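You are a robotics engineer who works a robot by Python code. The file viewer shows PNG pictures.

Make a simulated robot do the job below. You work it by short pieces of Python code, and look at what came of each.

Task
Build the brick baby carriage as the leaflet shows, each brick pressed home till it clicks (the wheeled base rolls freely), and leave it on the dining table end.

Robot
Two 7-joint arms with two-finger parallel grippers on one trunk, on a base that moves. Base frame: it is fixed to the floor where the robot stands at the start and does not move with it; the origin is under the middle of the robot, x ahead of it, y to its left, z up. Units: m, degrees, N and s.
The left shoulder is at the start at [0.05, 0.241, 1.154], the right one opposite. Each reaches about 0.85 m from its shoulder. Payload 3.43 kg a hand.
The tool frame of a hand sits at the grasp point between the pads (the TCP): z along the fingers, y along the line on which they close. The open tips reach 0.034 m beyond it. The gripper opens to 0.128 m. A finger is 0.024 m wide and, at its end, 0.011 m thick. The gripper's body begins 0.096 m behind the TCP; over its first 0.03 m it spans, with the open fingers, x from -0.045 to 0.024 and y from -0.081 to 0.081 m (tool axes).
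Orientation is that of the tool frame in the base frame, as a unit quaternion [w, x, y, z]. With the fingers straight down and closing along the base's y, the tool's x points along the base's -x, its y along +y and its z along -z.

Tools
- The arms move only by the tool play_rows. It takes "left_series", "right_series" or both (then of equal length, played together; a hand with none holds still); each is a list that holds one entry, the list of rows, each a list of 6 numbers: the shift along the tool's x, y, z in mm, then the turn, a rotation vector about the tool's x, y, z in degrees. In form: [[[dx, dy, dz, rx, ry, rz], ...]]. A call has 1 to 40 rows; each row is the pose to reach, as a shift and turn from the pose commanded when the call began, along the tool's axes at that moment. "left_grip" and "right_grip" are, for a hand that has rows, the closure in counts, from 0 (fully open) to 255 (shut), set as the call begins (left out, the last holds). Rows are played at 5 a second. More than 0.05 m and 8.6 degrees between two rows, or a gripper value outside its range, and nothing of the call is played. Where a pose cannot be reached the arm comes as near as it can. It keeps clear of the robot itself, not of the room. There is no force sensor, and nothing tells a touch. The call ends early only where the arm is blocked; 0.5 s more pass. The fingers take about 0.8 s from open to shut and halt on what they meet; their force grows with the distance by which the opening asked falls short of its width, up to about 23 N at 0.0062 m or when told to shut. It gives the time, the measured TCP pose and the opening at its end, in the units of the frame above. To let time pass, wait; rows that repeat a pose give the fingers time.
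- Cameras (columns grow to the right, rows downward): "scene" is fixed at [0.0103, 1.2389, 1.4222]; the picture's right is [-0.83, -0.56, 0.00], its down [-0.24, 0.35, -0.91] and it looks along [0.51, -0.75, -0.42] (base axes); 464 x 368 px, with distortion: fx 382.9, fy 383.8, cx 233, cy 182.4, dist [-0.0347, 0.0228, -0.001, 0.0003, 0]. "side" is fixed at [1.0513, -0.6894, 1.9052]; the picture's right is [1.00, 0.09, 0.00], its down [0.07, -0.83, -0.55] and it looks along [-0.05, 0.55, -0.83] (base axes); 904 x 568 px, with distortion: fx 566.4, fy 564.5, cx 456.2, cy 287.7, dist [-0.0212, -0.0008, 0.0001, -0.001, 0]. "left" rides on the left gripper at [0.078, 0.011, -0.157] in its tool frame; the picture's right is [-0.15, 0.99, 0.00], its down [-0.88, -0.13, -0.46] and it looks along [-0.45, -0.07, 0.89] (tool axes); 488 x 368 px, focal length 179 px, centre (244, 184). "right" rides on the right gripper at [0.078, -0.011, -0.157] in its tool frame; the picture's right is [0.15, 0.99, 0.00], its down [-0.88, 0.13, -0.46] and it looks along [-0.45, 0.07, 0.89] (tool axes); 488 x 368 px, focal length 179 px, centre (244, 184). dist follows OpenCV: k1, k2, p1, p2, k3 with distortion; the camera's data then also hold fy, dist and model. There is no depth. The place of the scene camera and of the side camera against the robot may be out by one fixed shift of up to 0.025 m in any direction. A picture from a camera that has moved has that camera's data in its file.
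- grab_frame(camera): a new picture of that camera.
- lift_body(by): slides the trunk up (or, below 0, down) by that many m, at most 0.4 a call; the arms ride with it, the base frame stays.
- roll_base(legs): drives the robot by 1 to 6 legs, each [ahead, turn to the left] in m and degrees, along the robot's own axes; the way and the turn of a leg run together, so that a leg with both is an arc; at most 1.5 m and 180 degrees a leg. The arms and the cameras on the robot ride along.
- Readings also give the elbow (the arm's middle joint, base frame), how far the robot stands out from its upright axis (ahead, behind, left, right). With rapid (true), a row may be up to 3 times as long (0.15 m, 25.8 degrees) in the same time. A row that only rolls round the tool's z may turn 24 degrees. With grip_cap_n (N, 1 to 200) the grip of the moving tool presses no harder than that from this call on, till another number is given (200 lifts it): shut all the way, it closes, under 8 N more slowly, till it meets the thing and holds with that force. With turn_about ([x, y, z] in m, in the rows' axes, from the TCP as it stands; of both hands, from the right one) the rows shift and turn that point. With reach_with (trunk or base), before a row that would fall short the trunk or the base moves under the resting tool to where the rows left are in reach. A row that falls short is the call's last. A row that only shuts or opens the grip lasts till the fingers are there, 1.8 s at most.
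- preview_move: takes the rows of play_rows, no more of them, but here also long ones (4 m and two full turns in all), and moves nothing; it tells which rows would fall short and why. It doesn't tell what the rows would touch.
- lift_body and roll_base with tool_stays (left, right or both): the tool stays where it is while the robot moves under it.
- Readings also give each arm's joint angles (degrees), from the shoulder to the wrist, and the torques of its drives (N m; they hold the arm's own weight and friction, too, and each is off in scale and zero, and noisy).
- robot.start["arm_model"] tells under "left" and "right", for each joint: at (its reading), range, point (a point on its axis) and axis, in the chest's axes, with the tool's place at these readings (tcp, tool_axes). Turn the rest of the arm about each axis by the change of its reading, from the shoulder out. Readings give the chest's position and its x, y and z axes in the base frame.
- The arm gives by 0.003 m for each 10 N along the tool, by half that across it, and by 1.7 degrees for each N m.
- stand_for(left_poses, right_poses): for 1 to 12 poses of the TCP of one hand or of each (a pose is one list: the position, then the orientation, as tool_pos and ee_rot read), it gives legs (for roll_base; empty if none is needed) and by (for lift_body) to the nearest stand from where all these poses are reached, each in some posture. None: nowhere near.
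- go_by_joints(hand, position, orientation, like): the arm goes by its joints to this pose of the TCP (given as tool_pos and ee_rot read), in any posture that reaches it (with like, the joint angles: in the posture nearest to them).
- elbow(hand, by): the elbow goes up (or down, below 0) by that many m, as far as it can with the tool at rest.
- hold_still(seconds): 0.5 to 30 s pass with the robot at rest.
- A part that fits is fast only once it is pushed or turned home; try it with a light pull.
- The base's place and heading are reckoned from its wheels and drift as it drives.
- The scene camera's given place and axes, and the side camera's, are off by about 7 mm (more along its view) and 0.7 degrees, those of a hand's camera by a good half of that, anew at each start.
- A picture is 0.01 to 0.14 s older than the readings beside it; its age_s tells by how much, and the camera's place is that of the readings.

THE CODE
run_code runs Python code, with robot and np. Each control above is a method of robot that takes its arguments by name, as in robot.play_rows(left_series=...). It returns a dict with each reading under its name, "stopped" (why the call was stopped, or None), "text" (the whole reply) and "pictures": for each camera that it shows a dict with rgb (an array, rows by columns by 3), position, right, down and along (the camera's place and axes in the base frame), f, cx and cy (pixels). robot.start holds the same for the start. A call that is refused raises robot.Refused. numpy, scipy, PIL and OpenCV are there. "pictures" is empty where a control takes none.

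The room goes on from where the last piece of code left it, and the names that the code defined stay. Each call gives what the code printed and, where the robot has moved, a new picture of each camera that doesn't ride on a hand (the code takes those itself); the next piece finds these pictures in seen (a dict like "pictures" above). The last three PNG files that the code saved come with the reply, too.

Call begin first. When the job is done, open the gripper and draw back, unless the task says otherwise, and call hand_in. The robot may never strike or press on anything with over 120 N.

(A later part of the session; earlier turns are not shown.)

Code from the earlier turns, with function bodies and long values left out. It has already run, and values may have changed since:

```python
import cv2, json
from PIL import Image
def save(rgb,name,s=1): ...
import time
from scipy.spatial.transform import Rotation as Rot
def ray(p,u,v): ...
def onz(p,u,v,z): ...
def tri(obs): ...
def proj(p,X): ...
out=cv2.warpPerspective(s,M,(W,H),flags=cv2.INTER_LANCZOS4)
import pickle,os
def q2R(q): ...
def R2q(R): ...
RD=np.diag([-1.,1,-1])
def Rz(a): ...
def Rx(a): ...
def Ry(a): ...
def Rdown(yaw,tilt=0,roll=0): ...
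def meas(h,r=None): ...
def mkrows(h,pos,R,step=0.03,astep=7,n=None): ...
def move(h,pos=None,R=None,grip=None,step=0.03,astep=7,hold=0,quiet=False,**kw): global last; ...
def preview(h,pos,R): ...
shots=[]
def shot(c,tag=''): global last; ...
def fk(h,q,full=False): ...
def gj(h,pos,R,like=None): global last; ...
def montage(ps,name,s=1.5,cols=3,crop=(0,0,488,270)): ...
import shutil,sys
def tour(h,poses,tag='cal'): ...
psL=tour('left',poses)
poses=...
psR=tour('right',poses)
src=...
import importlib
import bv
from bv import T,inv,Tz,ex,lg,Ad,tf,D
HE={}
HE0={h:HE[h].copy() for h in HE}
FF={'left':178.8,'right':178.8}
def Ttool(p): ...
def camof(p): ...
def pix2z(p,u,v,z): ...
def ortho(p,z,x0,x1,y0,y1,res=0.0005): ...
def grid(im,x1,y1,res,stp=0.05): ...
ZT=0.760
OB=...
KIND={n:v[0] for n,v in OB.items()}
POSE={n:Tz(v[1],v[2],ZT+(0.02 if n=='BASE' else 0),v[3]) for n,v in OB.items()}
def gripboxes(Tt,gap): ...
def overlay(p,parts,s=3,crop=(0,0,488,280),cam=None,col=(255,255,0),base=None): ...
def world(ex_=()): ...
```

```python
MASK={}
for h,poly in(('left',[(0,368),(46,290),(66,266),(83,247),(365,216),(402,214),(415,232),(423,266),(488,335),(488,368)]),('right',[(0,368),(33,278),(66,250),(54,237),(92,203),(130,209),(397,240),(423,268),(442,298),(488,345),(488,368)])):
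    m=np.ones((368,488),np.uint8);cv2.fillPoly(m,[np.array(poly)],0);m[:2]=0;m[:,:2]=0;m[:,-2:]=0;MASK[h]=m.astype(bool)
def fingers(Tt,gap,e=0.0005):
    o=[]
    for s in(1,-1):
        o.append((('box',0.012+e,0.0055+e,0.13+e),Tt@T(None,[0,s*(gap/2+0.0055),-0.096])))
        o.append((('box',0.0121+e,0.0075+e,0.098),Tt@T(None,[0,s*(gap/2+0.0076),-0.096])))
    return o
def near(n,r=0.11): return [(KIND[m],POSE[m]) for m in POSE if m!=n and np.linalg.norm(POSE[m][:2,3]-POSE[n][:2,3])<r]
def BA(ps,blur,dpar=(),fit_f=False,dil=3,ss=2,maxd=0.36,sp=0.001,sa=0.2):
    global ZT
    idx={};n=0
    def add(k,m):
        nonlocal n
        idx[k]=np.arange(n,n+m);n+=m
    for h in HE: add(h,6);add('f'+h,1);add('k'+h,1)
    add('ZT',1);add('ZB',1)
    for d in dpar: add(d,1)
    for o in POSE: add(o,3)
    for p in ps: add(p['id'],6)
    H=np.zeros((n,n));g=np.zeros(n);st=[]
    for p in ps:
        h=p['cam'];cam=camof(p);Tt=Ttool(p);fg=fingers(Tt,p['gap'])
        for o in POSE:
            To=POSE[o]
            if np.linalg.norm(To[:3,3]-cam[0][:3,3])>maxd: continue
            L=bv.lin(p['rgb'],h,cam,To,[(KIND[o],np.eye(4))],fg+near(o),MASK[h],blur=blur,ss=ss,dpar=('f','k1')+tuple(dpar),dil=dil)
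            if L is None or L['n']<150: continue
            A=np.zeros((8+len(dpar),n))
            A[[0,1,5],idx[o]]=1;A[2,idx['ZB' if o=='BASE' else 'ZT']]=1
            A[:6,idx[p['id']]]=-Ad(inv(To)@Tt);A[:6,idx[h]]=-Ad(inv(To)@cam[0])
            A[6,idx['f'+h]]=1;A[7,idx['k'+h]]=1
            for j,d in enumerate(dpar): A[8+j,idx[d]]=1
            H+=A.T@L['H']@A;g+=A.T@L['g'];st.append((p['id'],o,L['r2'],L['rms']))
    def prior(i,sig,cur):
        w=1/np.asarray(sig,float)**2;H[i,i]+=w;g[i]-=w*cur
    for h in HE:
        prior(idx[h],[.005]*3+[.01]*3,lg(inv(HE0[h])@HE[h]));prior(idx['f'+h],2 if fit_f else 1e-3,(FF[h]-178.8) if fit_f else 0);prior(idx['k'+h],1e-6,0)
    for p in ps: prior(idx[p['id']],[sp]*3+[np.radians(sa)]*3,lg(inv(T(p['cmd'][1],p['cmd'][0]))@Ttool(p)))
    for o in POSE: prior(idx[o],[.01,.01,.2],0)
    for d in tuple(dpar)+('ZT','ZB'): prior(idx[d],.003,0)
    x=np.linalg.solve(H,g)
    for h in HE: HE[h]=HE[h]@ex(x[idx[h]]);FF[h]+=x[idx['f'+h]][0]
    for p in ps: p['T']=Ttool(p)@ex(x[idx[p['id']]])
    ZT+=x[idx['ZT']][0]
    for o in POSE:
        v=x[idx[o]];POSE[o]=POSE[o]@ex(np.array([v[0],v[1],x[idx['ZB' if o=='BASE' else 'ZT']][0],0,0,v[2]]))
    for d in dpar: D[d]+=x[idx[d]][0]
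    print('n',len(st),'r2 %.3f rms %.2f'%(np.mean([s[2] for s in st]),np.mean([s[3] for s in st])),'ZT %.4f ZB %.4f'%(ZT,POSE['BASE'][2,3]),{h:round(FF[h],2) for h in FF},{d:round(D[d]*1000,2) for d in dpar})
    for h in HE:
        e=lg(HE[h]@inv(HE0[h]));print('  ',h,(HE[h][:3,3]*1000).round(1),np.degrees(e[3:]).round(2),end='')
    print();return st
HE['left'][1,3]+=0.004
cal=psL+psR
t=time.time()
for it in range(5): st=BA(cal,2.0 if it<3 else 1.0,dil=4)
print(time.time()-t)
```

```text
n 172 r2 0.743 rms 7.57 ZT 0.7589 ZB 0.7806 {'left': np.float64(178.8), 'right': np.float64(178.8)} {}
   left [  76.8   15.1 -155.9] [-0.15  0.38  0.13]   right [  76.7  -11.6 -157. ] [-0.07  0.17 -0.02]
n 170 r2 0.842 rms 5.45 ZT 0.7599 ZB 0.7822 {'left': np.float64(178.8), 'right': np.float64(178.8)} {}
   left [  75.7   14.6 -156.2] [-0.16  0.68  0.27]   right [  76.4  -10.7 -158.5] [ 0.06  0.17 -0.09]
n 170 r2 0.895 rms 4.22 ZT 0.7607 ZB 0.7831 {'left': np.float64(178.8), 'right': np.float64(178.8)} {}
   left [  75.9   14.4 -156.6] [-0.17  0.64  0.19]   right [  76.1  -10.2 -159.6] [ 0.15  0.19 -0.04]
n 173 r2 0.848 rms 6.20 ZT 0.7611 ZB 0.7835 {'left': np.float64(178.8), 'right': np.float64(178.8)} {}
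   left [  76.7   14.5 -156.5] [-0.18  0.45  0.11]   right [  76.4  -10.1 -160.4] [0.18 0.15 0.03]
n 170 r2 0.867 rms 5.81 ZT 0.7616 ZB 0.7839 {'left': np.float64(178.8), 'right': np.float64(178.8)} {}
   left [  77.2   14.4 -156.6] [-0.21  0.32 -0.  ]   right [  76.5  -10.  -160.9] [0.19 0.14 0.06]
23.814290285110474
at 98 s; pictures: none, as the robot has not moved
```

```python
t=time.time()
for it in range(5): st=BA(cal,0.6 if it<2 else 0,dpar=('P','gap','hb','hp','hbase','sr','si','sh'),fit_f=True,dil=3,ss=3,maxd=0.33)
print(time.time()-t)
def dbg(lst,name,s=4):
    ims=[]
    for i,o in lst:
        p=shots[i];L=bv.lin(p['rgb'],p['cam'],camof(p),POSE[o],[(KIND[o],np.eye(4))],fingers(Ttool(p),p['gap'])+near(o),MASK[p['cam']],dbg=True)
        if L: ims.append(L['dbg'])
    stack(ims,name,s)
def stack(ims,name,s=4):
    w=max(i.shape[1] for i in ims)
    im=np.vstack([np.pad(i,((0,2),(0,w-i.shape[1]),(0,0))) for i in ims]);Image.fromarray(cv2.resize(im,None,fx=s,fy=s,interpolation=cv2.INTER_NEAREST)).save(name)
dbg([(12,'BASE'),(10,'WP1'),(6,'R24b'),(13,'G2')],'a.png')
dbg([(24,'WP1'),(24,'SL'),(28,'P24a'),(30,'TILE'),(22,'W22')],'b.png')
```

```text
n 138 r2 0.824 rms 8.02 ZT 0.7620 ZB 0.7841 {'left': np.float64(178.12), 'right': np.float64(178.9)} {'P': np.float64(16.0), 'gap': np.float64(0.1), 'hb': np.float64(19.1), 'hp': np.float64(6.4), 'hbase': np.float64(9.66), 'sr': np.float64(4.68), 'si': np.float64(2.96), 'sh': np.float64(3.98)}
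   left [  76.8   14.9 -156.6] [-0.2   0.36  0.01]   right [  76.8  -10.5 -162.1] [0.18 0.12 0.05]
n 138 r2 0.839 rms 7.68 ZT 0.7624 ZB 0.7845 {'left': np.float64(177.75), 'right': np.float64(178.86)} {'P': np.float64(16.01), 'gap': np.float64(0.06), 'hb': np.float64(19.04), 'hp': np.float64(6.38), 'hbase': np.float64(9.7), 'sr': np.float64(4.67), 'si': np.float64(2.95), 'sh': np.float64(3.97)}
   left [  76.5   15.2 -156.9] [-0.2   0.38  0.  ]   right [  76.8  -10.7 -162.7] [0.18 0.12 0.06]
n 137 r2 0.750 rms 11.18 ZT 0.7625 ZB 0.7846 {'left': np.float64(177.83), 'right': np.float64(178.93)} {'P': np.float64(16.01), 'gap': np.float64(0.08), 'hb': np.float64(19.04), 'hp': np.float64(6.4), 'hbase': np.float64(9.74), 'sr': np.float64(4.63), 'si': np.float64(2.98), 'sh': np.float64(3.91)}
   left [  76.5   15.5 -157.3] [-0.22  0.4   0.03]   right [  76.8  -10.9 -163.1] [0.18 0.14 0.05]
n 137 r2 0.756 rms 11.07 ZT 0.7625 ZB 0.7847 {'left': np.float64(177.92), 'right': np.float64(178.91)} {'P': np.float64(16.02), 'gap': np.float64(0.09), 'hb': np.float64(19.04), 'hp': np.float64(6.4), 'hbase': np.float64(9.76), 'sr': np.float64(4.61), 'si': np.float64(2.99), 'sh': np.float64(3.88)}
   left [  76.6   15.6 -157.5] [-0.23  0.4   0.03]   right [  76.8  -11.  -163.2] [0.18 0.14 0.05]
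n 137 r2 0.760 rms 11.01 ZT 0.7625 ZB 0.7846 {'left': np.float64(178.0), 'right': np.float64(178.89)} {'P': np.float64(16.02), 'gap': np.float64(0.1), 'hb': np.float64(19.03), 'hp': np.float64(6.39), 'hbase': np.float64(9.77), 'sr': np.float64(4.6), 'si': np.float64(3.0), 'sh': np.float64(3.86)}
   left [  76.6   15.7 -157.7] [-0.23  0.4   0.03]   right [  76.8  -11.  -163.2] [0.19 0.14 0.05]
192.56029844284058
at 98 s; pictures: a.png, b.png
```

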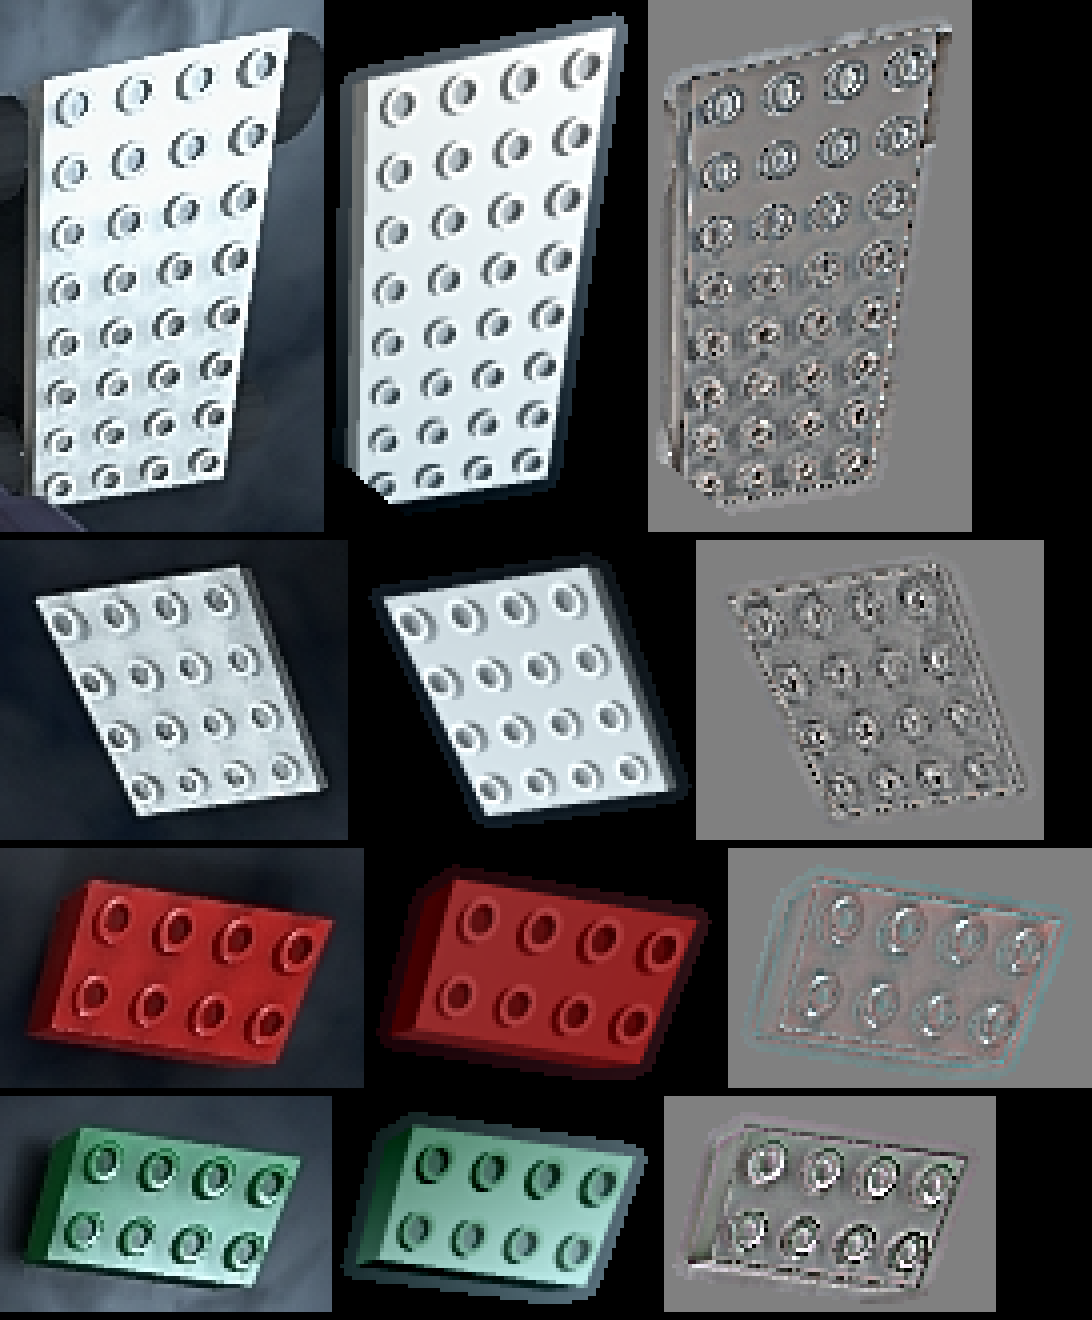

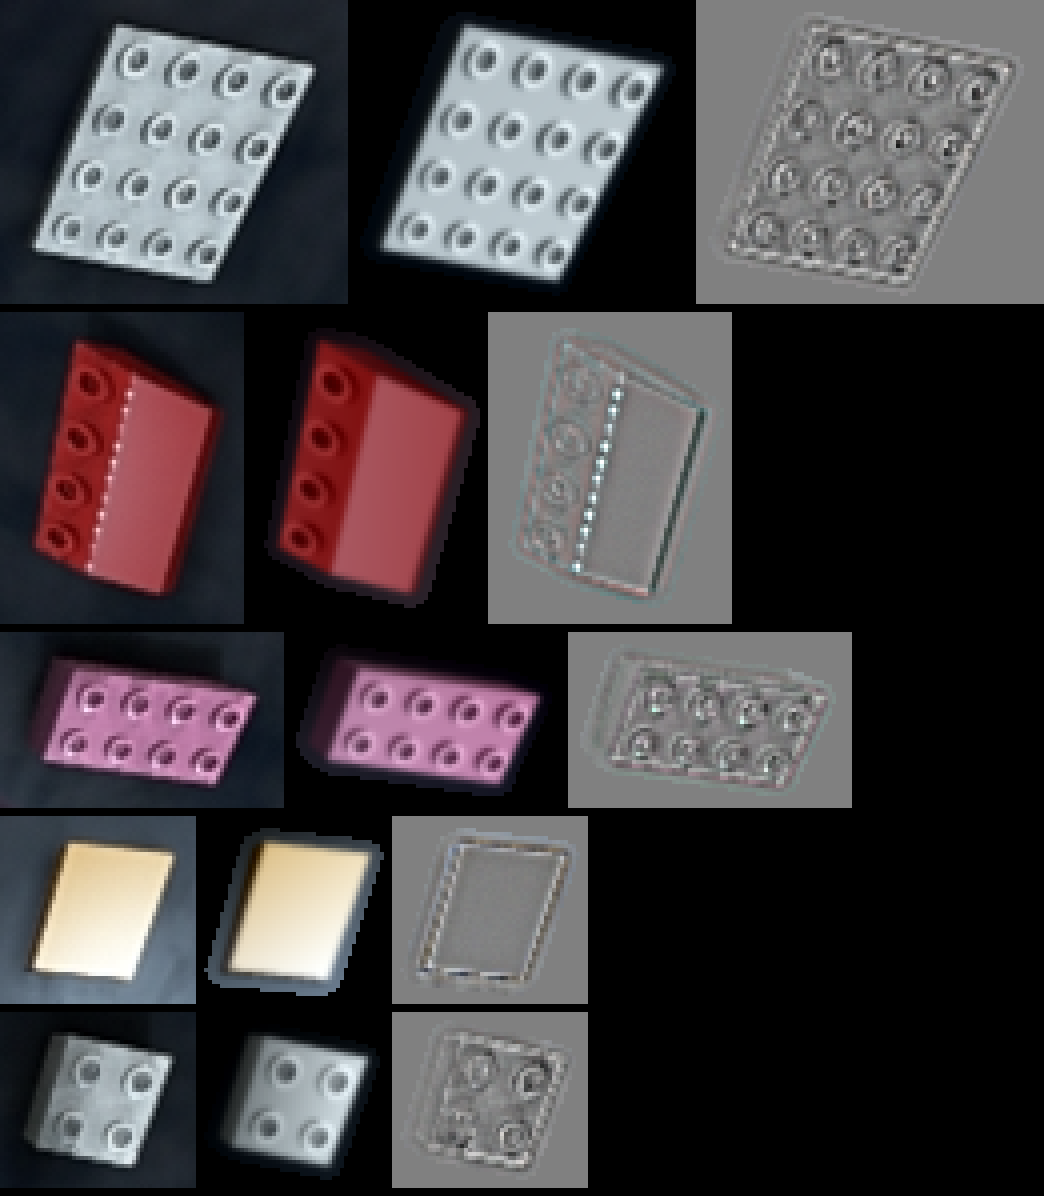

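```python
rows=[]
for p in cal:
    Tv=Ttool(p);c=p['cmd']
    Tc=T(np.stack([p['right'],p['down'],p['along']],1),p['position'])@inv(HE0[p['cam']])
    pf,Rf=fk(p['cam'],p['q'])
    a=(Tv[:3,3]-c[0])*1000;b=(p['tp']-c[0])*1000;d=(Tc[:3,3]-c[0])*1000
    ra=Rot.from_matrix(Tv[:3,:3]@c[1].T).as_rotvec(degrees=True);rb=Rot.from_matrix(p['tR']@c[1].T).as_rotvec(degrees=True);rd=Rot.from_matrix(Tc[:3,:3]@c[1].T).as_rotvec(degrees=True)
    rows.append(np.r_[a,b,d,ra,rb,rd])
    print(p['id'],a.round(1),b.round(1),d.round(1),'|',ra.round(2),rb.round(2),rd.round(2))
rows=np.array(rows)
print(rows.std(0).round(2))
print([np.corrcoef(rows[:,i],rows[:,i+3])[0,1].round(2) for i in(0,1,2,9,10,11)],[np.corrcoef(rows[:,i],rows[:,i+6])[0,1].round(2) for i in(0,1,2,9,10,11)])
```

```text
5 [-0.8 -0.9 -0.5] [ 0.5 -0.8 -0.9] [-1.5 -0.7  0.3] | [-0.3  -0.03 -0.1 ] [-0.11  0.    0.  ] [-0.17  0.02  0.08]
6 [-1.4 -0.2 -0.1] [0.1 0.4 0.2] [-0.2 -0.1 -0.9] | [-0.29 -0.14 -0.11] [-0.11 -0.11  0.  ] [-0.02 -0.08 -0.02]
7 [-3.8 -1.4 -1.2] [-2.3  1.5  2.4] [-3.1  0.8  2.2] | [ 1.27 -1.34  0.36] [-0.11  0.    0.  ] [-0.12 -0.08  0.06]
8 [ 1.2 -0.8  1.2] [ 0.9 -0.3  0.6] [ 1.1 -1.   1.9] | [ 0.02 -0.15 -0.11] [-0.14 -0.08  0.09] [-0.03 -0.05 -0.08]
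9 [ 1.5 -0.3  1.2] [-0.1 -1.6  0.1] [ 0.8 -0.4 -0.3] | [0.29 0.7  0.03] [ 0.08 -0.14  0.09] [ 0.06 -0.11  0.03]
10 [ 1.3 -0.3 -0.1] [ 0.6 -1.7 -1.2] [ 1.3 -1.3 -0. ] | [0.04 0.19 0.03] [0.   0.   0.11] [ 0.06 -0.03  0.09]
11 [ 0.4 -1.6 -0.3] [ 0.5 -1.7  0.1] [ 1.2 -2.1  1.2] | [0.01 0.2  0.08] [-0.05 -0.1   0.1 ] [-0.07 -0.01  0.05]
12 [0.5 0.2 0.2] [-0.3  0.4  0. ] [0.7 0.9 0.4] | [-0.03  0.27  0.12] [-0.16 -0.    0.16] [-0.28  0.04  0.12]
13 [ 0.9 -0.8  0.7] [ 1.5 -0.6  1.9] [ 0.4 -0.7  0. ] | [-0.16  0.17 -0.32] [-0.32 -0.03 -0.18] [-0.25 -0.14 -0.2 ]
14 [-0.4 -0.5  0.5] [0.7 0.9 0.4] [0.6 1.6 0.3] | [0.29 0.09 0.18] [0.06 0.25 0.18] [0.06 0.16 0.28]
15 [ 0.4 -0.3 -1.2] [ 0.2 -0.7 -1.1] [ 0.9 -0.7 -1.9] | [-0.27  0.11 -0.15] [0.12 0.23 0.05] [0.06 0.05 0.09]
16 [0. 0. 0.] [1.6 0.3 1. ] [2.7 0.9 0.5] | [0. 0. 0.] [ 0.   -0.11  0.  ] [-0.01 -0.06  0.07]
17 [-0.2  2.4 -1.3] [ 0.   3.4 -2.8] [ 1.   3.5 -2.1] | [-0.07  0.29  0.15] [-0.09  0.28  0.13] [-0.08  0.16  0.04]
18 [-0.2  0.7  0.8] [-0.3  2.3 -0.2] [-1.2  1.7 -1.4] | [-0.22  0.17 -0.25] [ 0.17 -0.2  -0.06] [ 0.23 -0.08  0.04]
19 [0. 0. 0.] [3.4 2.1 0.9] [4.  1.3 1. ] | [0. 0. 0.] [ 0.11 -0.23  0.  ] [ 0.08 -0.18  0.01]
20 [ 0.   0.5 -1.4] [-0.7  0.3 -0.6] [0.1 0.1 0.2] | [ 0.04  0.02 -0.17] [ 0.11  0.   -0.11] [ 0.06 -0.   -0.2 ]
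21 [ 1.  -0.7  1.8] [ 1.6 -1.   2.1] [ 0.5 -1.   2.5] | [ 0.03 -0.07 -0.15] [ 0.    0.   -0.11] [ 0.03 -0.05 -0.09]
22 [-0.2 -0.9  0.2] [-0.6 -1.3  0.2] [ 0.1 -0.9 -0.8] | [-0.05 -0.05 -0.18] [ 0.    0.   -0.11] [ 0.02  0.06 -0.19]
23 [ 1.3  0.3 -0. ] [1.9 1.6 0.8] [2.  0.6 0.8] | [-0.03  0.17  0.22] [-0.06  0.22  0.27] [-0.02  0.22  0.22]
24 [ 2.1  1.5 -0.9] [ 2.9  1.1 -0.3] [1.8 1.8 0.2] | [-0.03  0.29 -0.  ] [ 0.    0.34 -0.11] [-0.09  0.28 -0.05]
25 [ 1.3 -0.9  0.4] [ 0.1 -1.3  1.2] [ 1.7 -1.2 -0. ] | [ 0.19 -0.28  0.09] [ 0.1  -0.35  0.05] [ 0.09 -0.11  0.09]
26 [-0.2  2.4  1.8] [-0.9  1.5  2.5] [-0.9  2.3  2.7] | [ 0.16 -0.13  0.06] [ 0.24 -0.08  0.08] [ 0.19 -0.05 -0.01]
27 [-1.2 -1.4 -0.8] [-1.8 -2.2  0.8] [-1.2 -3.7 -0.6] | [0.27 0.08 0.16] [0.25 0.06 0.02] [ 0.22 -0.04  0.08]
28 [ 0.1  0.7 -0.4] [ 0.8  0.  -0.2] [-0.   0.8  0.7] | [ 0.25 -0.01  0.09] [0.46 0.11 0.11] [ 0.37 -0.1   0.14]
29 [-1.9 -0.2 -0.3] [-1.9 -0.2  1.3] [-0.7 -0.3  1. ] | [-0.08  0.1  -0.12] [-0.04 -0.11 -0.13] [-0.21 -0.06 -0.1 ]
30 [0.1 1.9 0.1] [0.7 1.9 0.7] [2.1 2.7 0.4] | [-0.17  0.12 -0.11] [-0.34  0.13 -0.1 ] [-0.21  0.14 -0.07]
31 [0. 0. 0.] [ 0.2  1.8 -0.7] [ 0.6  1.3 -0.5] | [0. 0. 0.] [-0.11  0.11  0.  ] [-0.12  0.21  0.02]
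32 [-1.4 -0.4 -0.5] [-1.2 -1.1  0.2] [ 0.5 -0.9  0.4] | [ 0.22  0.18 -0.03] [0.13 0.15 0.09] [0.09 0.09 0.08]
33 [-0.5  1.1  0.3] [-0.9  1.3  0.5] [-1.2  0.5  0.6] | [-0.04  0.34 -0.05] [-0.05  0.26 -0.15] [ 0.01  0.25 -0.09]
34 [0. 0. 0.] [-0.2  0.   0.6] [-0.2  0.3  1.1] | [0. 0. 0.] [0.   0.11 0.  ] [0.14 0.17 0.01]
[1.16 1.02 0.82 1.28 1.4  1.11 1.39 1.48 1.12 0.28 0.31 0.15 0.16 0.16
 0.11 0.15 0.12 0.11]
[np.float64(0.67), np.float64(0.7), np.float64(0.52), np.float64(0.21), np.float64(0.22), np.float64(0.67)] [np.float64(0.64), np.float64(0.81), np.float64(0.42), np.float64(0.17), np.float64(0.28), np.float64(0.69)]
at 98 s; pictures: none, as the robot has not moved
```

```python
s=open('bv.py').read()
s=s[:s.index('def psf(')]+r'''
def psf(a,name,ch=0):
    s,k,s2,sc=PSF[name]
    if ch: return G(a,sc)
    if s>0.2: a=G(a,s)
    return a+k*(a-G(a,s2)) if k else a
def predict(cam,parts,roi,ss=3):
    dep,pid,cls,nn=render(cam,parts,roi,ss)
    h,w=roi[3]-roi[1],roi[2]-roi[0]
    pix=((np.arange(h*ss)//ss)[:,None]*w+(np.arange(w*ss)//ss)[None,:])
    key=np.where(pid>=0,pid.astype(np.int32)*11+cls,-1)
    ks,ki=np.unique(key,return_inverse=True);ki=ki.reshape(key.shape)
    n=0;c0=np.zeros(len(ks),int);wall=np.zeros(len(ks),bool)
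    for j,k in enumerate(ks):
        c0[j]=n;wall[j]=k>=0 and k%11 in(8,9);n+=3 if wall[j] else 1
    ci=c0[ki];idx=pix*n+ci;wm=wall[ki]
    B=np.bincount(np.r_[idx.ravel(),idx[wm]+1,idx[wm]+2],weights=np.r_[np.ones(idx.size),nn[wm][:,0],nn[wm][:,1]],minlength=h*w*n).astype(np.float32)
    def hi(c):
        o=c[ci]
        o[wm]+=c[ci[wm]+1]*nn[wm][:,0:1]+c[ci[wm]+2]*nn[wm][:,1:2]
        return o
    return B.reshape(h,w,n)/ss/ss,hi,dep,pid
YC=np.array([[.299,.587,.114],[.5,-.4187,-.0813],[-.1687,-.3313,.5]],np.float32)
def lin(img,name,cam,To,parts,occ=(),mask=None,blur=0,ss=3,dpar=(),hp=2.0,dbg=False,dil=2,ctx=(),pid_=None):
    Tc,f,cx,cy=cam
    W=[(k,To@A) for k,A in parts];no=len(W)
    C=np.vstack([tf(A,corners(k)) for k,A in W])
    if ((C-Tc[:3,3])@Tc[:3,2]).min()<0.02: return None
    uv=cproj(cam,C);m=int(5+2*blur)
    roi=(max(0,int(uv[:,0].min())-m),max(0,int(uv[:,1].min())-m),min(img.shape[1],int(uv[:,0].max())+m+1),min(img.shape[0],int(uv[:,1].max())+m+1))
    h,w=roi[3]-roi[1],roi[2]-roi[0]
    if h<12 or w<12: return None
    B,hi,dep,pid=predict(cam,W+list(ctx),roi,ss)
    own=(pid>=0)&(pid<no)
    if own.sum()<20*ss*ss: return None
    dl=np.where(own,dep,9).reshape(h,ss,w,ss).min((1,3));ol=dl<8
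    dist,ii=ndi.distance_transform_edt(~ol,return_indices=True);z=dl[ii[0],ii[1]]
    ok=dist<=3+2*blur
    ker=cv2.getStructuringElement(cv2.MORPH_ELLIPSE,(2*dil+1,2*dil+1))
    if len(occ):
        do=render(cam,occ,roi,1)[0];bad=(do<8)&((do<z+0.002)|~ol)
        ok&=~cv2.dilate(bad.astype(np.uint8),ker).astype(bool)
    if mask is not None: ok&=mask[roi[1]:roi[3],roi[0]:roi[2]]
    if (ok&ol).sum()<40: return None
    I0=img[roi[1]:roi[3],roi[0]:roi[2]].astype(np.float32);I=I0@YC.T
    okf=ok.astype(np.float32)[...,None];s2=hp+1.5*blur;n2=G(okf,s2)+1e-6;n1=G(okf,blur)+1e-6 if blur else None
    def F(a):
        a=a*okf;lo=G(a,s2)[ok]/n2[ok]
        return ((G(a,blur)[ok]/n1[ok] if blur else a[ok])-0.9*lo).astype(np.float64)
    vv,uu=np.mgrid[0:h,0:w].astype(np.float32);uu=uu/w-.5;vv=vv/h-.5
    fo=own.reshape(h,ss,w,ss).mean((1,3)).astype(np.float32)
    nb=B.shape[2]
    B=np.concatenate([B,np.stack([uu*fo,vv*fo,uu*(1-fo),vv*(1-fo)],2)],2)
    xn=((np.arange(roi[0],roi[2])-cx)/f)[None,:]+0*z;yn=((np.arange(roi[1],roi[3])-cy)/f)[:,None]+0*z
    Xc=np.stack([xn*z,yn*z,z],2);M=inv(Tc)@To;Xo=(Xc-M[:3,3])@M[:3,:3]
    fl=[]
    for a in range(6):
        ax=np.eye(3)[a%3];dX=np.broadcast_to(ax,Xo.shape) if a<3 else np.cross(ax,Xo);dX=dX@M[:3,:3].T
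        fl.append((f*(dX[...,0]-xn*dX[...,2])/z,f*(dX[...,1]-yn*dX[...,2])/z))
    for p in dpar:
        if p=='f': fl.append((xn,yn))
        if p=='k1': fl.append((xn*f*(xn*xn+yn*yn),yn*f*(xn*xn+yn*yn)))
    frs=[]
    for ax in(0,1):
        a=[slice(None)]*2;b=[slice(None)]*2;a[ax]=slice(0,-1);b[ax]=slice(1,None);a=tuple(a);b=tuple(b)
        frs.append((a,b,np.where(dep[a]<=dep[b],own[a],own[b])))
    out=dict(H=0,g=0,n=int((ok&ol).sum()),roi=roi,sg=[]);sse=0;sst=0;Pm=np.zeros((h,w,3),np.float32);Rm=np.zeros((h,w,3))
    for ch,sl,red,smin in((0,slice(0,1),5.,1.5),(1,slice(1,3),12.,0.8)):
        Bp=psf(B,name,ch);Bf=F(Bp);If=F(I[...,sl]);wt=np.ones(len(If));nc=If.shape[1]
        c_=np.zeros((Bf.shape[1],nc));c_[:nb]=I[...,sl][ok&ol].mean(0)*(B[...,:nb].min((0,1))>=0)[:,None]
        for it in range(3):
            Bw=Bf*wt[:,None];BB=Bw.T@Bf+2e-2*np.eye(Bf.shape[1]);c=np.linalg.solve(BB,Bw.T@If+2e-2*c_)
            r=If-Bf@c;e=np.sqrt((r*r).mean(1));sg=max(smin,np.percentile(e,75))
            if it<2: wt=1/(1+(e/(2.5*sg))**2)
        c32=c.astype(np.float32);Hh=hi(c32[:nb]);gs=[]
        for ax in(0,1):
            a,b,fr=frs[ax];g=np.diff(Hh,axis=ax)*ss*fr[...,None]
            o=np.zeros_like(Hh);o[a]+=g/2;o[b]+=g/2
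            gs.append(psf(cv2.resize(o,(w,h),interpolation=cv2.INTER_AREA).reshape(h,w,nc),name,ch))
        J=F(np.concatenate([-(gs[1]*du[...,None]+gs[0]*dv[...,None]) for du,dv in fl],2).astype(np.float32))
        J=J-Bf@np.linalg.solve(BB,Bw.T@J)
        J=J.reshape(len(If),-1,nc).transpose(0,2,1).reshape(len(If)*nc,-1);w3=np.repeat(wt,nc)/(sg*sg*red)
        out['H']=out['H']+(J*w3[:,None]).T@J;out['g']=out['g']+(J*w3[:,None]).T@r.ravel();out['sg'].append(float(np.sqrt((r*r).mean())))
        sse+=(r*r).sum();sst+=((If-If.mean(0))**2).sum()
        if dbg: Pm[...,sl]=Bp@c32;Rm[ok,sl]=r
    out['r2']=1-sse/sst;out['rms']=np.sqrt(sse/ok.sum())
    if dbg:
        Yi=np.linalg.inv(YC).T
        out['dbg']=np.hstack([I0,np.clip(Pm@Yi,0,255)*okf,np.clip(128+2*Rm@Yi,0,255)]).astype(np.uint8)
    return out
'''
s=s.replace("PSF={'left':(0.45,0.5,1.0),'right':(0.7,0.0,1.0)}","PSF={'left':(0.3,0.8,1.0,1.0),'right':(0.55,0.0,1.0,1.1)}")
s=s.replace("gap=0.0002","gap=0.0002").replace("sr=0.0047","sr=0.00465").replace("sh=0.004,","sh=0.0038,").replace("lip=0.004","lip=0.0045")
open('bv.py','w').write(s);importlib.reload(bv);D=bv.D
def sc_(lst):
    o=[]
    for i,n in lst:
        p=shots[i];L=bv.lin(p['rgb'],p['cam'],camof(p),POSE[n],[(KIND[n],np.eye(4))],fingers(Ttool(p),p['gap'])+near(n),MASK[p['cam']],ss=4)
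        o.append(L['sg'])
    return np.mean(o,0)
LL=[(12,'BASE'),(10,'WP1'),(6,'R24b'),(13,'G2'),(6,'P14a')];RR=[(24,'WP1'),(22,'G1'),(28,'P24a'),(30,'TILE'),(22,'W22'),(22,'OP24')]
for h,lst in(('left',LL),('right',RR)):
    res=[]
    for j,(s_,k,s2) in enumerate([(s_,k,s2) for s_ in((0,0.4,0.55) if h=='left' else (0.45,0.55,0.65,0.8)) for k,s2 in((0,1),(0.4,1),(0.8,1),(1.3,1),(0.5,1.6))]):
        sc=0.7+0.1*(j%8);bv.PSF[h]=(s_,k,s2,sc);e=sc_(lst);res.append((s_,k,s2,sc,e[0],e[1]))
    res=np.array(res);b=res[res[:,4].argmin()];b2=res[res[:,5].argmin()];print(h,b,b2,res[:,4].round(1));bv.PSF[h]=(b[0],b[1],b[2],b2[3])
```

```text
Traceback (most recent call last):
  File "code18", line 96, in <module>
    open('bv.py','w').write(s);importlib.reload(bv);D=bv.D
                               ~~~~~~~~~~~~~~~~^^^^
ImportError: module bv not in sys.modules
at 98 s; pictures: none, as the robot has not moved
```

```python
import types
bv=types.ModuleType('bv');exec(open('bv.py').read(),bv.__dict__);D=bv.D
T,inv,Tz,ex,lg,Ad,tf=bv.T,bv.inv,bv.Tz,bv.ex,bv.lg,bv.Ad,bv.tf
def sc_(lst):
    o=[]
    for i,n in lst:
        p=shots[i];L=bv.lin(p['rgb'],p['cam'],camof(p),POSE[n],[(KIND[n],np.eye(4))],fingers(Ttool(p),p['gap'])+near(n),MASK[p['cam']],ss=4)
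        o.append(L['sg'])
    return np.mean(o,0)
LL=[(12,'BASE'),(10,'WP1'),(6,'R24b'),(13,'G2'),(6,'P14a')];RR=[(24,'WP1'),(22,'G1'),(28,'P24a'),(30,'TILE'),(22,'W22'),(22,'OP24')]
for h,lst in(('left',LL),('right',RR)):
    res=[]
    for j,(s_,k,s2) in enumerate([(s_,k,s2) for s_ in((0,0.4,0.55) if h=='left' else (0.45,0.55,0.65,0.8)) for k,s2 in((0,1),(0.4,1),(0.8,1),(1.3,1),(0.5,1.6))]):
        scc=0.7+0.1*(j%8);bv.PSF[h]=(s_,k,s2,scc);e=sc_(lst);res.append((s_,k,s2,scc,e[0],e[1]))
    res=np.array(res);b=res[res[:,4].argmin()];b2=res[res[:,5].argmin()];print(h,b,b2,res[:,4].round(1));bv.PSF[h]=(b[0],b[1],b[2],b2[3])
```

```text
left [ 0.4         0.8         1.          1.4        13.63990221  1.03935642] [ 0.          1.3         1.          1.         13.93335564  0.92766025] [14.2 13.7 13.6 13.9 13.7 14.7 13.9 13.6 13.7 14.  16.8 15.7 15.  14.5
 15.7]
right [0.65       0.8        1.         1.1        8.07674266 0.76573668] [0.55       0.         1.         1.2        8.26227754 0.76179653] [ 8.4  9.   9.8 10.7  9.   8.3  8.1  8.4  9.   8.2  8.9  8.3  8.1  8.2
  8.3 10.2  9.4  8.9  8.6  9.3]
at 98 s; pictures: none, as the robot has not moved
```

```python
bv.PSF['left']=(0.35,0.7,1.0,1.0);bv.PSF['right']=(0.6,0.5,1.0,1.15)
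def Tread(p):
    Tc=T(Rot.from_matrix(np.stack([p['right'],p['down'],p['along']],1)).as_matrix(),p['position'])@inv(HE0[p['cam']])
    A=T(p['tR'],p['tp']);return A@ex(lg(inv(A)@Tc)/2)
# nominal mounts as stated
for h,sg_ in(('left',1),('right',-1)): HE0[h][:3,3]=[0.0776,0.0115*sg_,-0.1566]
def BA(ps,blur,fit_f=False,fit_k=False,dil=3,ss=3,maxd=0.40,sp=0.0005,sa=0.07):
    global ZT
    idx={};n=0
    def add(k,m):
        nonlocal n
        idx[k]=np.arange(n,n+m);n+=m
    for h in HE: add(h,6);add('f'+h,1);add('k'+h,1)
    add('ZT',1);add('ZB',1)
    for o in POSE: add(o,3)
    for p in ps: add(p['id'],6)
    H=np.zeros((n,n));g=np.zeros(n);st=[]
    for p in ps:
        h=p['cam'];cam=camof(p);Tt=Ttool(p);fg=fingers(Tt,p['gap'])
        for o in POSE:
            To=POSE[o]
            if np.linalg.norm(To[:3,3]-cam[0][:3,3])>maxd: continue
            L=bv.lin(p['rgb'],h,cam,To,[(KIND[o],np.eye(4))],fg+near(o),MASK[h],blur=blur,ss=ss,dpar=('f','k1'),dil=dil)
            if L is None or L['n']<200: continue
            A=np.zeros((8,n))
            A[[0,1,5],idx[o]]=1;A[2,idx['ZB' if o=='BASE' else 'ZT']]=1
            A[:6,idx[p['id']]]=-Ad(inv(To)@Tt);A[:6,idx[h]]=-Ad(inv(To)@cam[0])
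            A[6,idx['f'+h]]=1;A[7,idx['k'+h]]=1
            H+=A.T@L['H']@A;g+=A.T@L['g'];st.append((p['id'],o,L['r2'],L['rms'],np.linalg.solve(L['H'][:2,:2],L['g'][:2])*1000))
    def prior(i,sig,cur):
        w=1/np.asarray(sig,float)**2;H[i,i]+=w;g[i]-=w*cur
    for h in HE:
        prior(idx[h],[.004]*3+[.008]*3,lg(inv(HE0[h])@HE[h]));prior(idx['f'+h],2 if fit_f else 1e-3,(FF[h]-178.8));prior(idx['k'+h],1 if fit_k else 1e-6,0)
    for p in ps: prior(idx[p['id']],[sp]*3+[np.radians(sa)]*3,lg(inv(Tread(p))@Ttool(p)))
    for o in POSE: prior(idx[o],[.01,.01,.2],0)
    for d in ('ZT','ZB'): prior(idx[d],.003,0)
    x=np.linalg.solve(H,g)
    if fit_k: print({h:(x[idx['k'+h]],x[idx['f'+h]]) for h in HE});return st
    for h in HE: HE[h]=HE[h]@ex(x[idx[h]]);FF[h]+=x[idx['f'+h]][0]
    for p in ps: p['T']=Ttool(p)@ex(x[idx[p['id']]])
    ZT+=x[idx['ZT']][0]
    for o in POSE:
        v=x[idx[o]];POSE[o]=POSE[o]@ex(np.array([v[0],v[1],x[idx['ZB' if o=='BASE' else 'ZT']][0],0,0,v[2]]))
    print('n',len(st),'r2 %.3f rms %.2f'%(np.mean([s[2] for s in st]),np.mean([s[3] for s in st])),'ZT %.4f ZB %.4f'%(ZT,POSE['BASE'][2,3]),[round(float(FF[h]),2) for h in FF],end='')
    for h in HE:
        e=lg(HE[h]@inv(HE0[h]));print('  ',h,(HE[h][:3,3]*1000).round(1),np.degrees(e[3:]).round(2),end='')
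    print();return st
for p in cal: p['T']=Tread(p)
t=time.time()
for b in(1.5,1.2,0.8,0.6,0.5,0.5,0.5): st=BA(cal,b,fit_f=b<0.7)
print(time.time()-t)
E=np.array([lg(inv(Tread(p))@Ttool(p)) for p in cal]);print((E[:,:3]*1000).std(0),np.degrees(E[:,3:]).std(0))
print('resid mm',np.std([s[4] for s in st],0)); print([(s[0],s[1],round(s[2],2),s[4].round(1)) for s in st if np.abs(s[4]).max()>0.5 or s[2]<0.6])
_=BA(cal,0.5,True,True)
```

```text
n 218 r2 0.919 rms 4.81 ZT 0.7613 ZB 0.7831 [178.8, 178.8]   left [  77.2   15.6 -156.2] [-0.02  0.38 -0.03]   right [  75.9  -10.6 -159.9] [0.2  0.22 0.04]
n 219 r2 0.949 rms 3.84 ZT 0.7606 ZB 0.7824 [178.8, 178.8]   left [  77.4   15.5 -155.3] [-0.    0.35 -0.04]   right [  76.   -10.5 -159. ] [0.19 0.2  0.05]
n 220 r2 0.935 rms 4.79 ZT 0.7604 ZB 0.7823 [178.8, 178.8]   left [  77.4   15.5 -155.3] [ 0.    0.35 -0.05]   right [  76.   -10.6 -158.8] [0.18 0.19 0.05]
n 219 r2 0.918 rms 5.82 ZT 0.7603 ZB 0.7822 [179.05, 178.99]   left [  77.7   15.7 -155.5] [ 0.01  0.33 -0.04]   right [  76.2  -10.7 -159. ] [0.17 0.17 0.04]
n 219 r2 0.902 rms 6.79 ZT 0.7602 ZB 0.7822 [179.1, 179.04]   left [  77.7   15.8 -155.6] [ 0.01  0.34 -0.04]   right [  76.3  -10.8 -159.1] [0.16 0.16 0.03]
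n 219 r2 0.902 rms 6.78 ZT 0.7602 ZB 0.7822 [179.12, 179.06]   left [  77.7   15.9 -155.6] [ 0.02  0.34 -0.04]   right [  76.4  -10.8 -159.1] [0.16 0.16 0.03]
n 219 r2 0.902 rms 6.78 ZT 0.7602 ZB 0.7822 [179.12, 179.06]   left [  77.7   15.9 -155.6] [ 0.02  0.34 -0.04]   right [  76.4  -10.8 -159.1] [0.16 0.15 0.03]
47.24319887161255
[0.8308453  0.80812931 0.61396873] [0.04954576 0.0706565  0.04354975]
resid mm [0.07519096 0.06922189]
[(10, 'G1', np.float64(0.9), array([-0.3, -0.5]))]
{'left': (array([3.59164102e-05]), array([0.01610364])), 'right': (array([1.92793736e-05]), array([0.00591344]))}
at 98 s; pictures: none, as the robot has not moved
```

```python
from scipy.optimize import minimize
mm=0.001;Z0=9.6
# slot: kind, x, y, z(mm), yaw, colour, step
GREEN,WHITE,YEL,PINK,RED=(40,120,70),(215,220,215),(200,150,50),(190,110,170),(150,45,55)
SLOT={'g1':(('b',2,4),0,-32,0,90,GREEN,2),'g2':(('b',2,4),0,32,0,90,GREEN,2),
'wp1':(('p',4,4),0,-32,19.2,0,WHITE,3),'wp2':(('p',4,4),0,32,19.2,0,WHITE,3),
'w22':(('b',2,2),0,-16,25.6,0,WHITE,4),'y22':(('b',2,2),0,16,25.6,0,YEL,4),
'p14a':(('b',1,4),-24,0,25.6,0,PINK,5),'p14b':(('b',1,4),24,0,25.6,0,PINK,5),
'p24a':(('b',2,4),0,-48,25.6,90,PINK,6),'p24b':(('b',2,4),0,48,25.6,90,PINK,6),
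'r12a':(('b',1,2),-24,-16,44.8,0,RED,7),'r12b':(('b',1,2),24,-16,44.8,0,RED,7),'tile':(('t',2,2),0,16,44.8,0,YEL,7),
'g22a':(('b',2,2),0,48,44.8,0,GREEN,8),'r24a':(('b',2,4),0,-48,44.8,90,RED,8),
'r24b':(('b',2,4),0,-16,64,90,RED,9),'sl':(('s',2,4),0,-48,64,90,RED,9),
'g22b':(('b',2,2),0,48,64,0,GREEN,10),
'wp24':(('p',2,4),0,-32,83.2,90,WHITE,11),'op24':(('p',2,4),0,64,83.2,90,YEL,11)}
def slotT(s,dx=0,dy=0,dz=0):
    k,x,y,z,yaw,*_=SLOT[s];return Tz((x+dx)*mm,(y+dy)*mm,(z+Z0+dz)*mm,yaw)
def wheels(r=0.014,zc=-0.008,ya=0.049,x0=0.034,w=0.013):
    o=[]
    for sx in(-1,1):
        for sy in(-1,1):
            for a in(0,30,60,90,120,150):
                o.append((('box',w/2,r*np.tan(np.radians(15)),2*r),T(Rx(a),[sx*(x0+w/2),sy*ya,zc])@T(None,[0,0,-r])))
    return o
RECT=cv2.resize(out,None,fx=0.5,fy=0.5,interpolation=cv2.INTER_AREA).astype(np.float32)
PAN={1:(40,195,352,462),2:(360,195,672,462),3:(680,195,992,462),4:(1002,195,1312,462),5:(1322,195,1635,462),6:(40,545,352,812),7:(360,545,672,812),8:(680,545,992,812),9:(1002,545,1312,812),10:(1322,545,1635,812),11:(40,895,352,1155),12:(470,825,880,1155)}
def panel(step,v,alt={},show=False):
    az,el,s,ox,oy,lift=v
    x0,y0,x1,y1=[c//2 for c in PAN[step]];I=RECT[y0:y1,x0:x1]
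    d=-np.array([np.cos(np.radians(el))*np.cos(np.radians(az)),np.cos(np.radians(el))*np.sin(np.radians(az)),np.sin(np.radians(el))])
    r=np.cross(d,[0,0,1]);r/=np.linalg.norm(r);dn=np.cross(d,r)
    cam=(T(np.stack([r,dn,d],1),-3*d),s*3000/16,ox,oy)
    parts=[(('w',4,8),np.eye(4))];cols=[WHITE];new=[step==1]
    for n,sl in SLOT.items():
        if sl[6]<=step:
            a=alt.get(n,(0,0));parts.append((sl[0],slotT(n,a[0],a[1],lift if sl[6]==step else 0)));cols.append(sl[5]);new.append(sl[6]==step)
    for w in wheels(): parts.append(w);cols.append((60,62,68));new.append(step==1)
    cols=np.array(cols,float);new=np.array(new)|(step==12)
    dep,pid,cls,nn=bv.render(cam,parts,(x0,y0,x1,y1),2)
    c=cols[pid]*np.array([1,.8,.8,.8,.8,.8,.9,1,.55,.55,.7])[cls][...,None]
    bg=np.median(I.reshape(-1,3),0)
    c=np.where(new[pid][...,None],c*0.92,c*0.55+0.45*bg*0.95);c[pid<0]=bg
    im=cv2.GaussianBlur(cv2.resize(c.astype(np.float32),(x1-x0,y1-y0),interpolation=cv2.INTER_AREA),(0,0),2.0)
    if show: return np.hstack([I,im]).clip(0,255).astype(np.uint8)
    e=(im-I)@bv.YC.T;return (e[...,0]**2+4*e[...,1]**2+4*e[...,2]**2).mean()
init={1:(14.3,192,315),2:(13.5,512,352),3:(12.7,833,355),4:(12.7,1155,355),5:(12.2,1477,358),6:(11.4,192,712),7:(11.2,515,712),8:(10.6,835,717),9:(9.7,1157,720),10:(11.6,1480,710),11:(9.4,188,1080),12:(14,670,1040)}
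FIT={};t=time.time()
for k,(s_,ox,oy) in init.items():
    v0=np.array([33,32,s_,ox/2,oy/2,0 if k in(1,12) else 45.])
    S_=np.vstack([v0,v0+np.diag([3,3,.6,2,2,6])])
    r_=minimize(lambda v:panel(k,v if k not in(1,12) else np.r_[v[:5],0]),v0,method='Nelder-Mead',options=dict(initial_simplex=S_,maxfev=170));FIT[k]=r_.x;print(k,r_.x.round(1),round(r_.fun,1))
print(time.time()-t)
ims=[panel(k,FIT[k],show=True) for k in range(1,13)]
ims=[np.pad(i,((0,166-i.shape[0]),(0,412-i.shape[1]),(0,0)),constant_values=255) for i in ims]
save(np.vstack([np.hstack(ims[i:i+2]) for i in(0,2,4)]),'a.png',2);save(np.vstack([np.hstack(ims[i:i+2]) for i in(6,8,10)]),'b.png',2)
```

```text
1 [ 34.   31.9  14.5  94.8 160.1   1.8] 390.3
2 [ 34.4  31.9  13.8 256.  177.6  34.8] 338.8
3 [ 34.6  32.3  13.  416.4 180.6  36. ] 313.9
4 [ 34.3  31.   13.2 577.2 179.8  32.2] 332.4
5 [ 34.7  31.5  12.5 738.1 181.3  32.4] 273.0
6 [ 34.5  33.   11.5  94.8 358.9  34.3] 401.3
7 [ 35.   31.   11.2 256.3 361.4  32.9] 370.9
8 [ 35.   31.2  10.6 417.  362.   33.1] 325.5
9 [ 33.7  29.2  10.  577.5 364.2  32.2] 308.2
10 [ 31.6  34.9  11.9 741.3 357.   29. ] 818.4
11 [ 34.2  31.3   9.9  93.7 541.4  30.2] 462.1
12 [ 34.7  31.7  14.2 334.  523.8  -5.9] 778.3
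139.97089958190918
at 98 s; pictures: a.png, b.png
```

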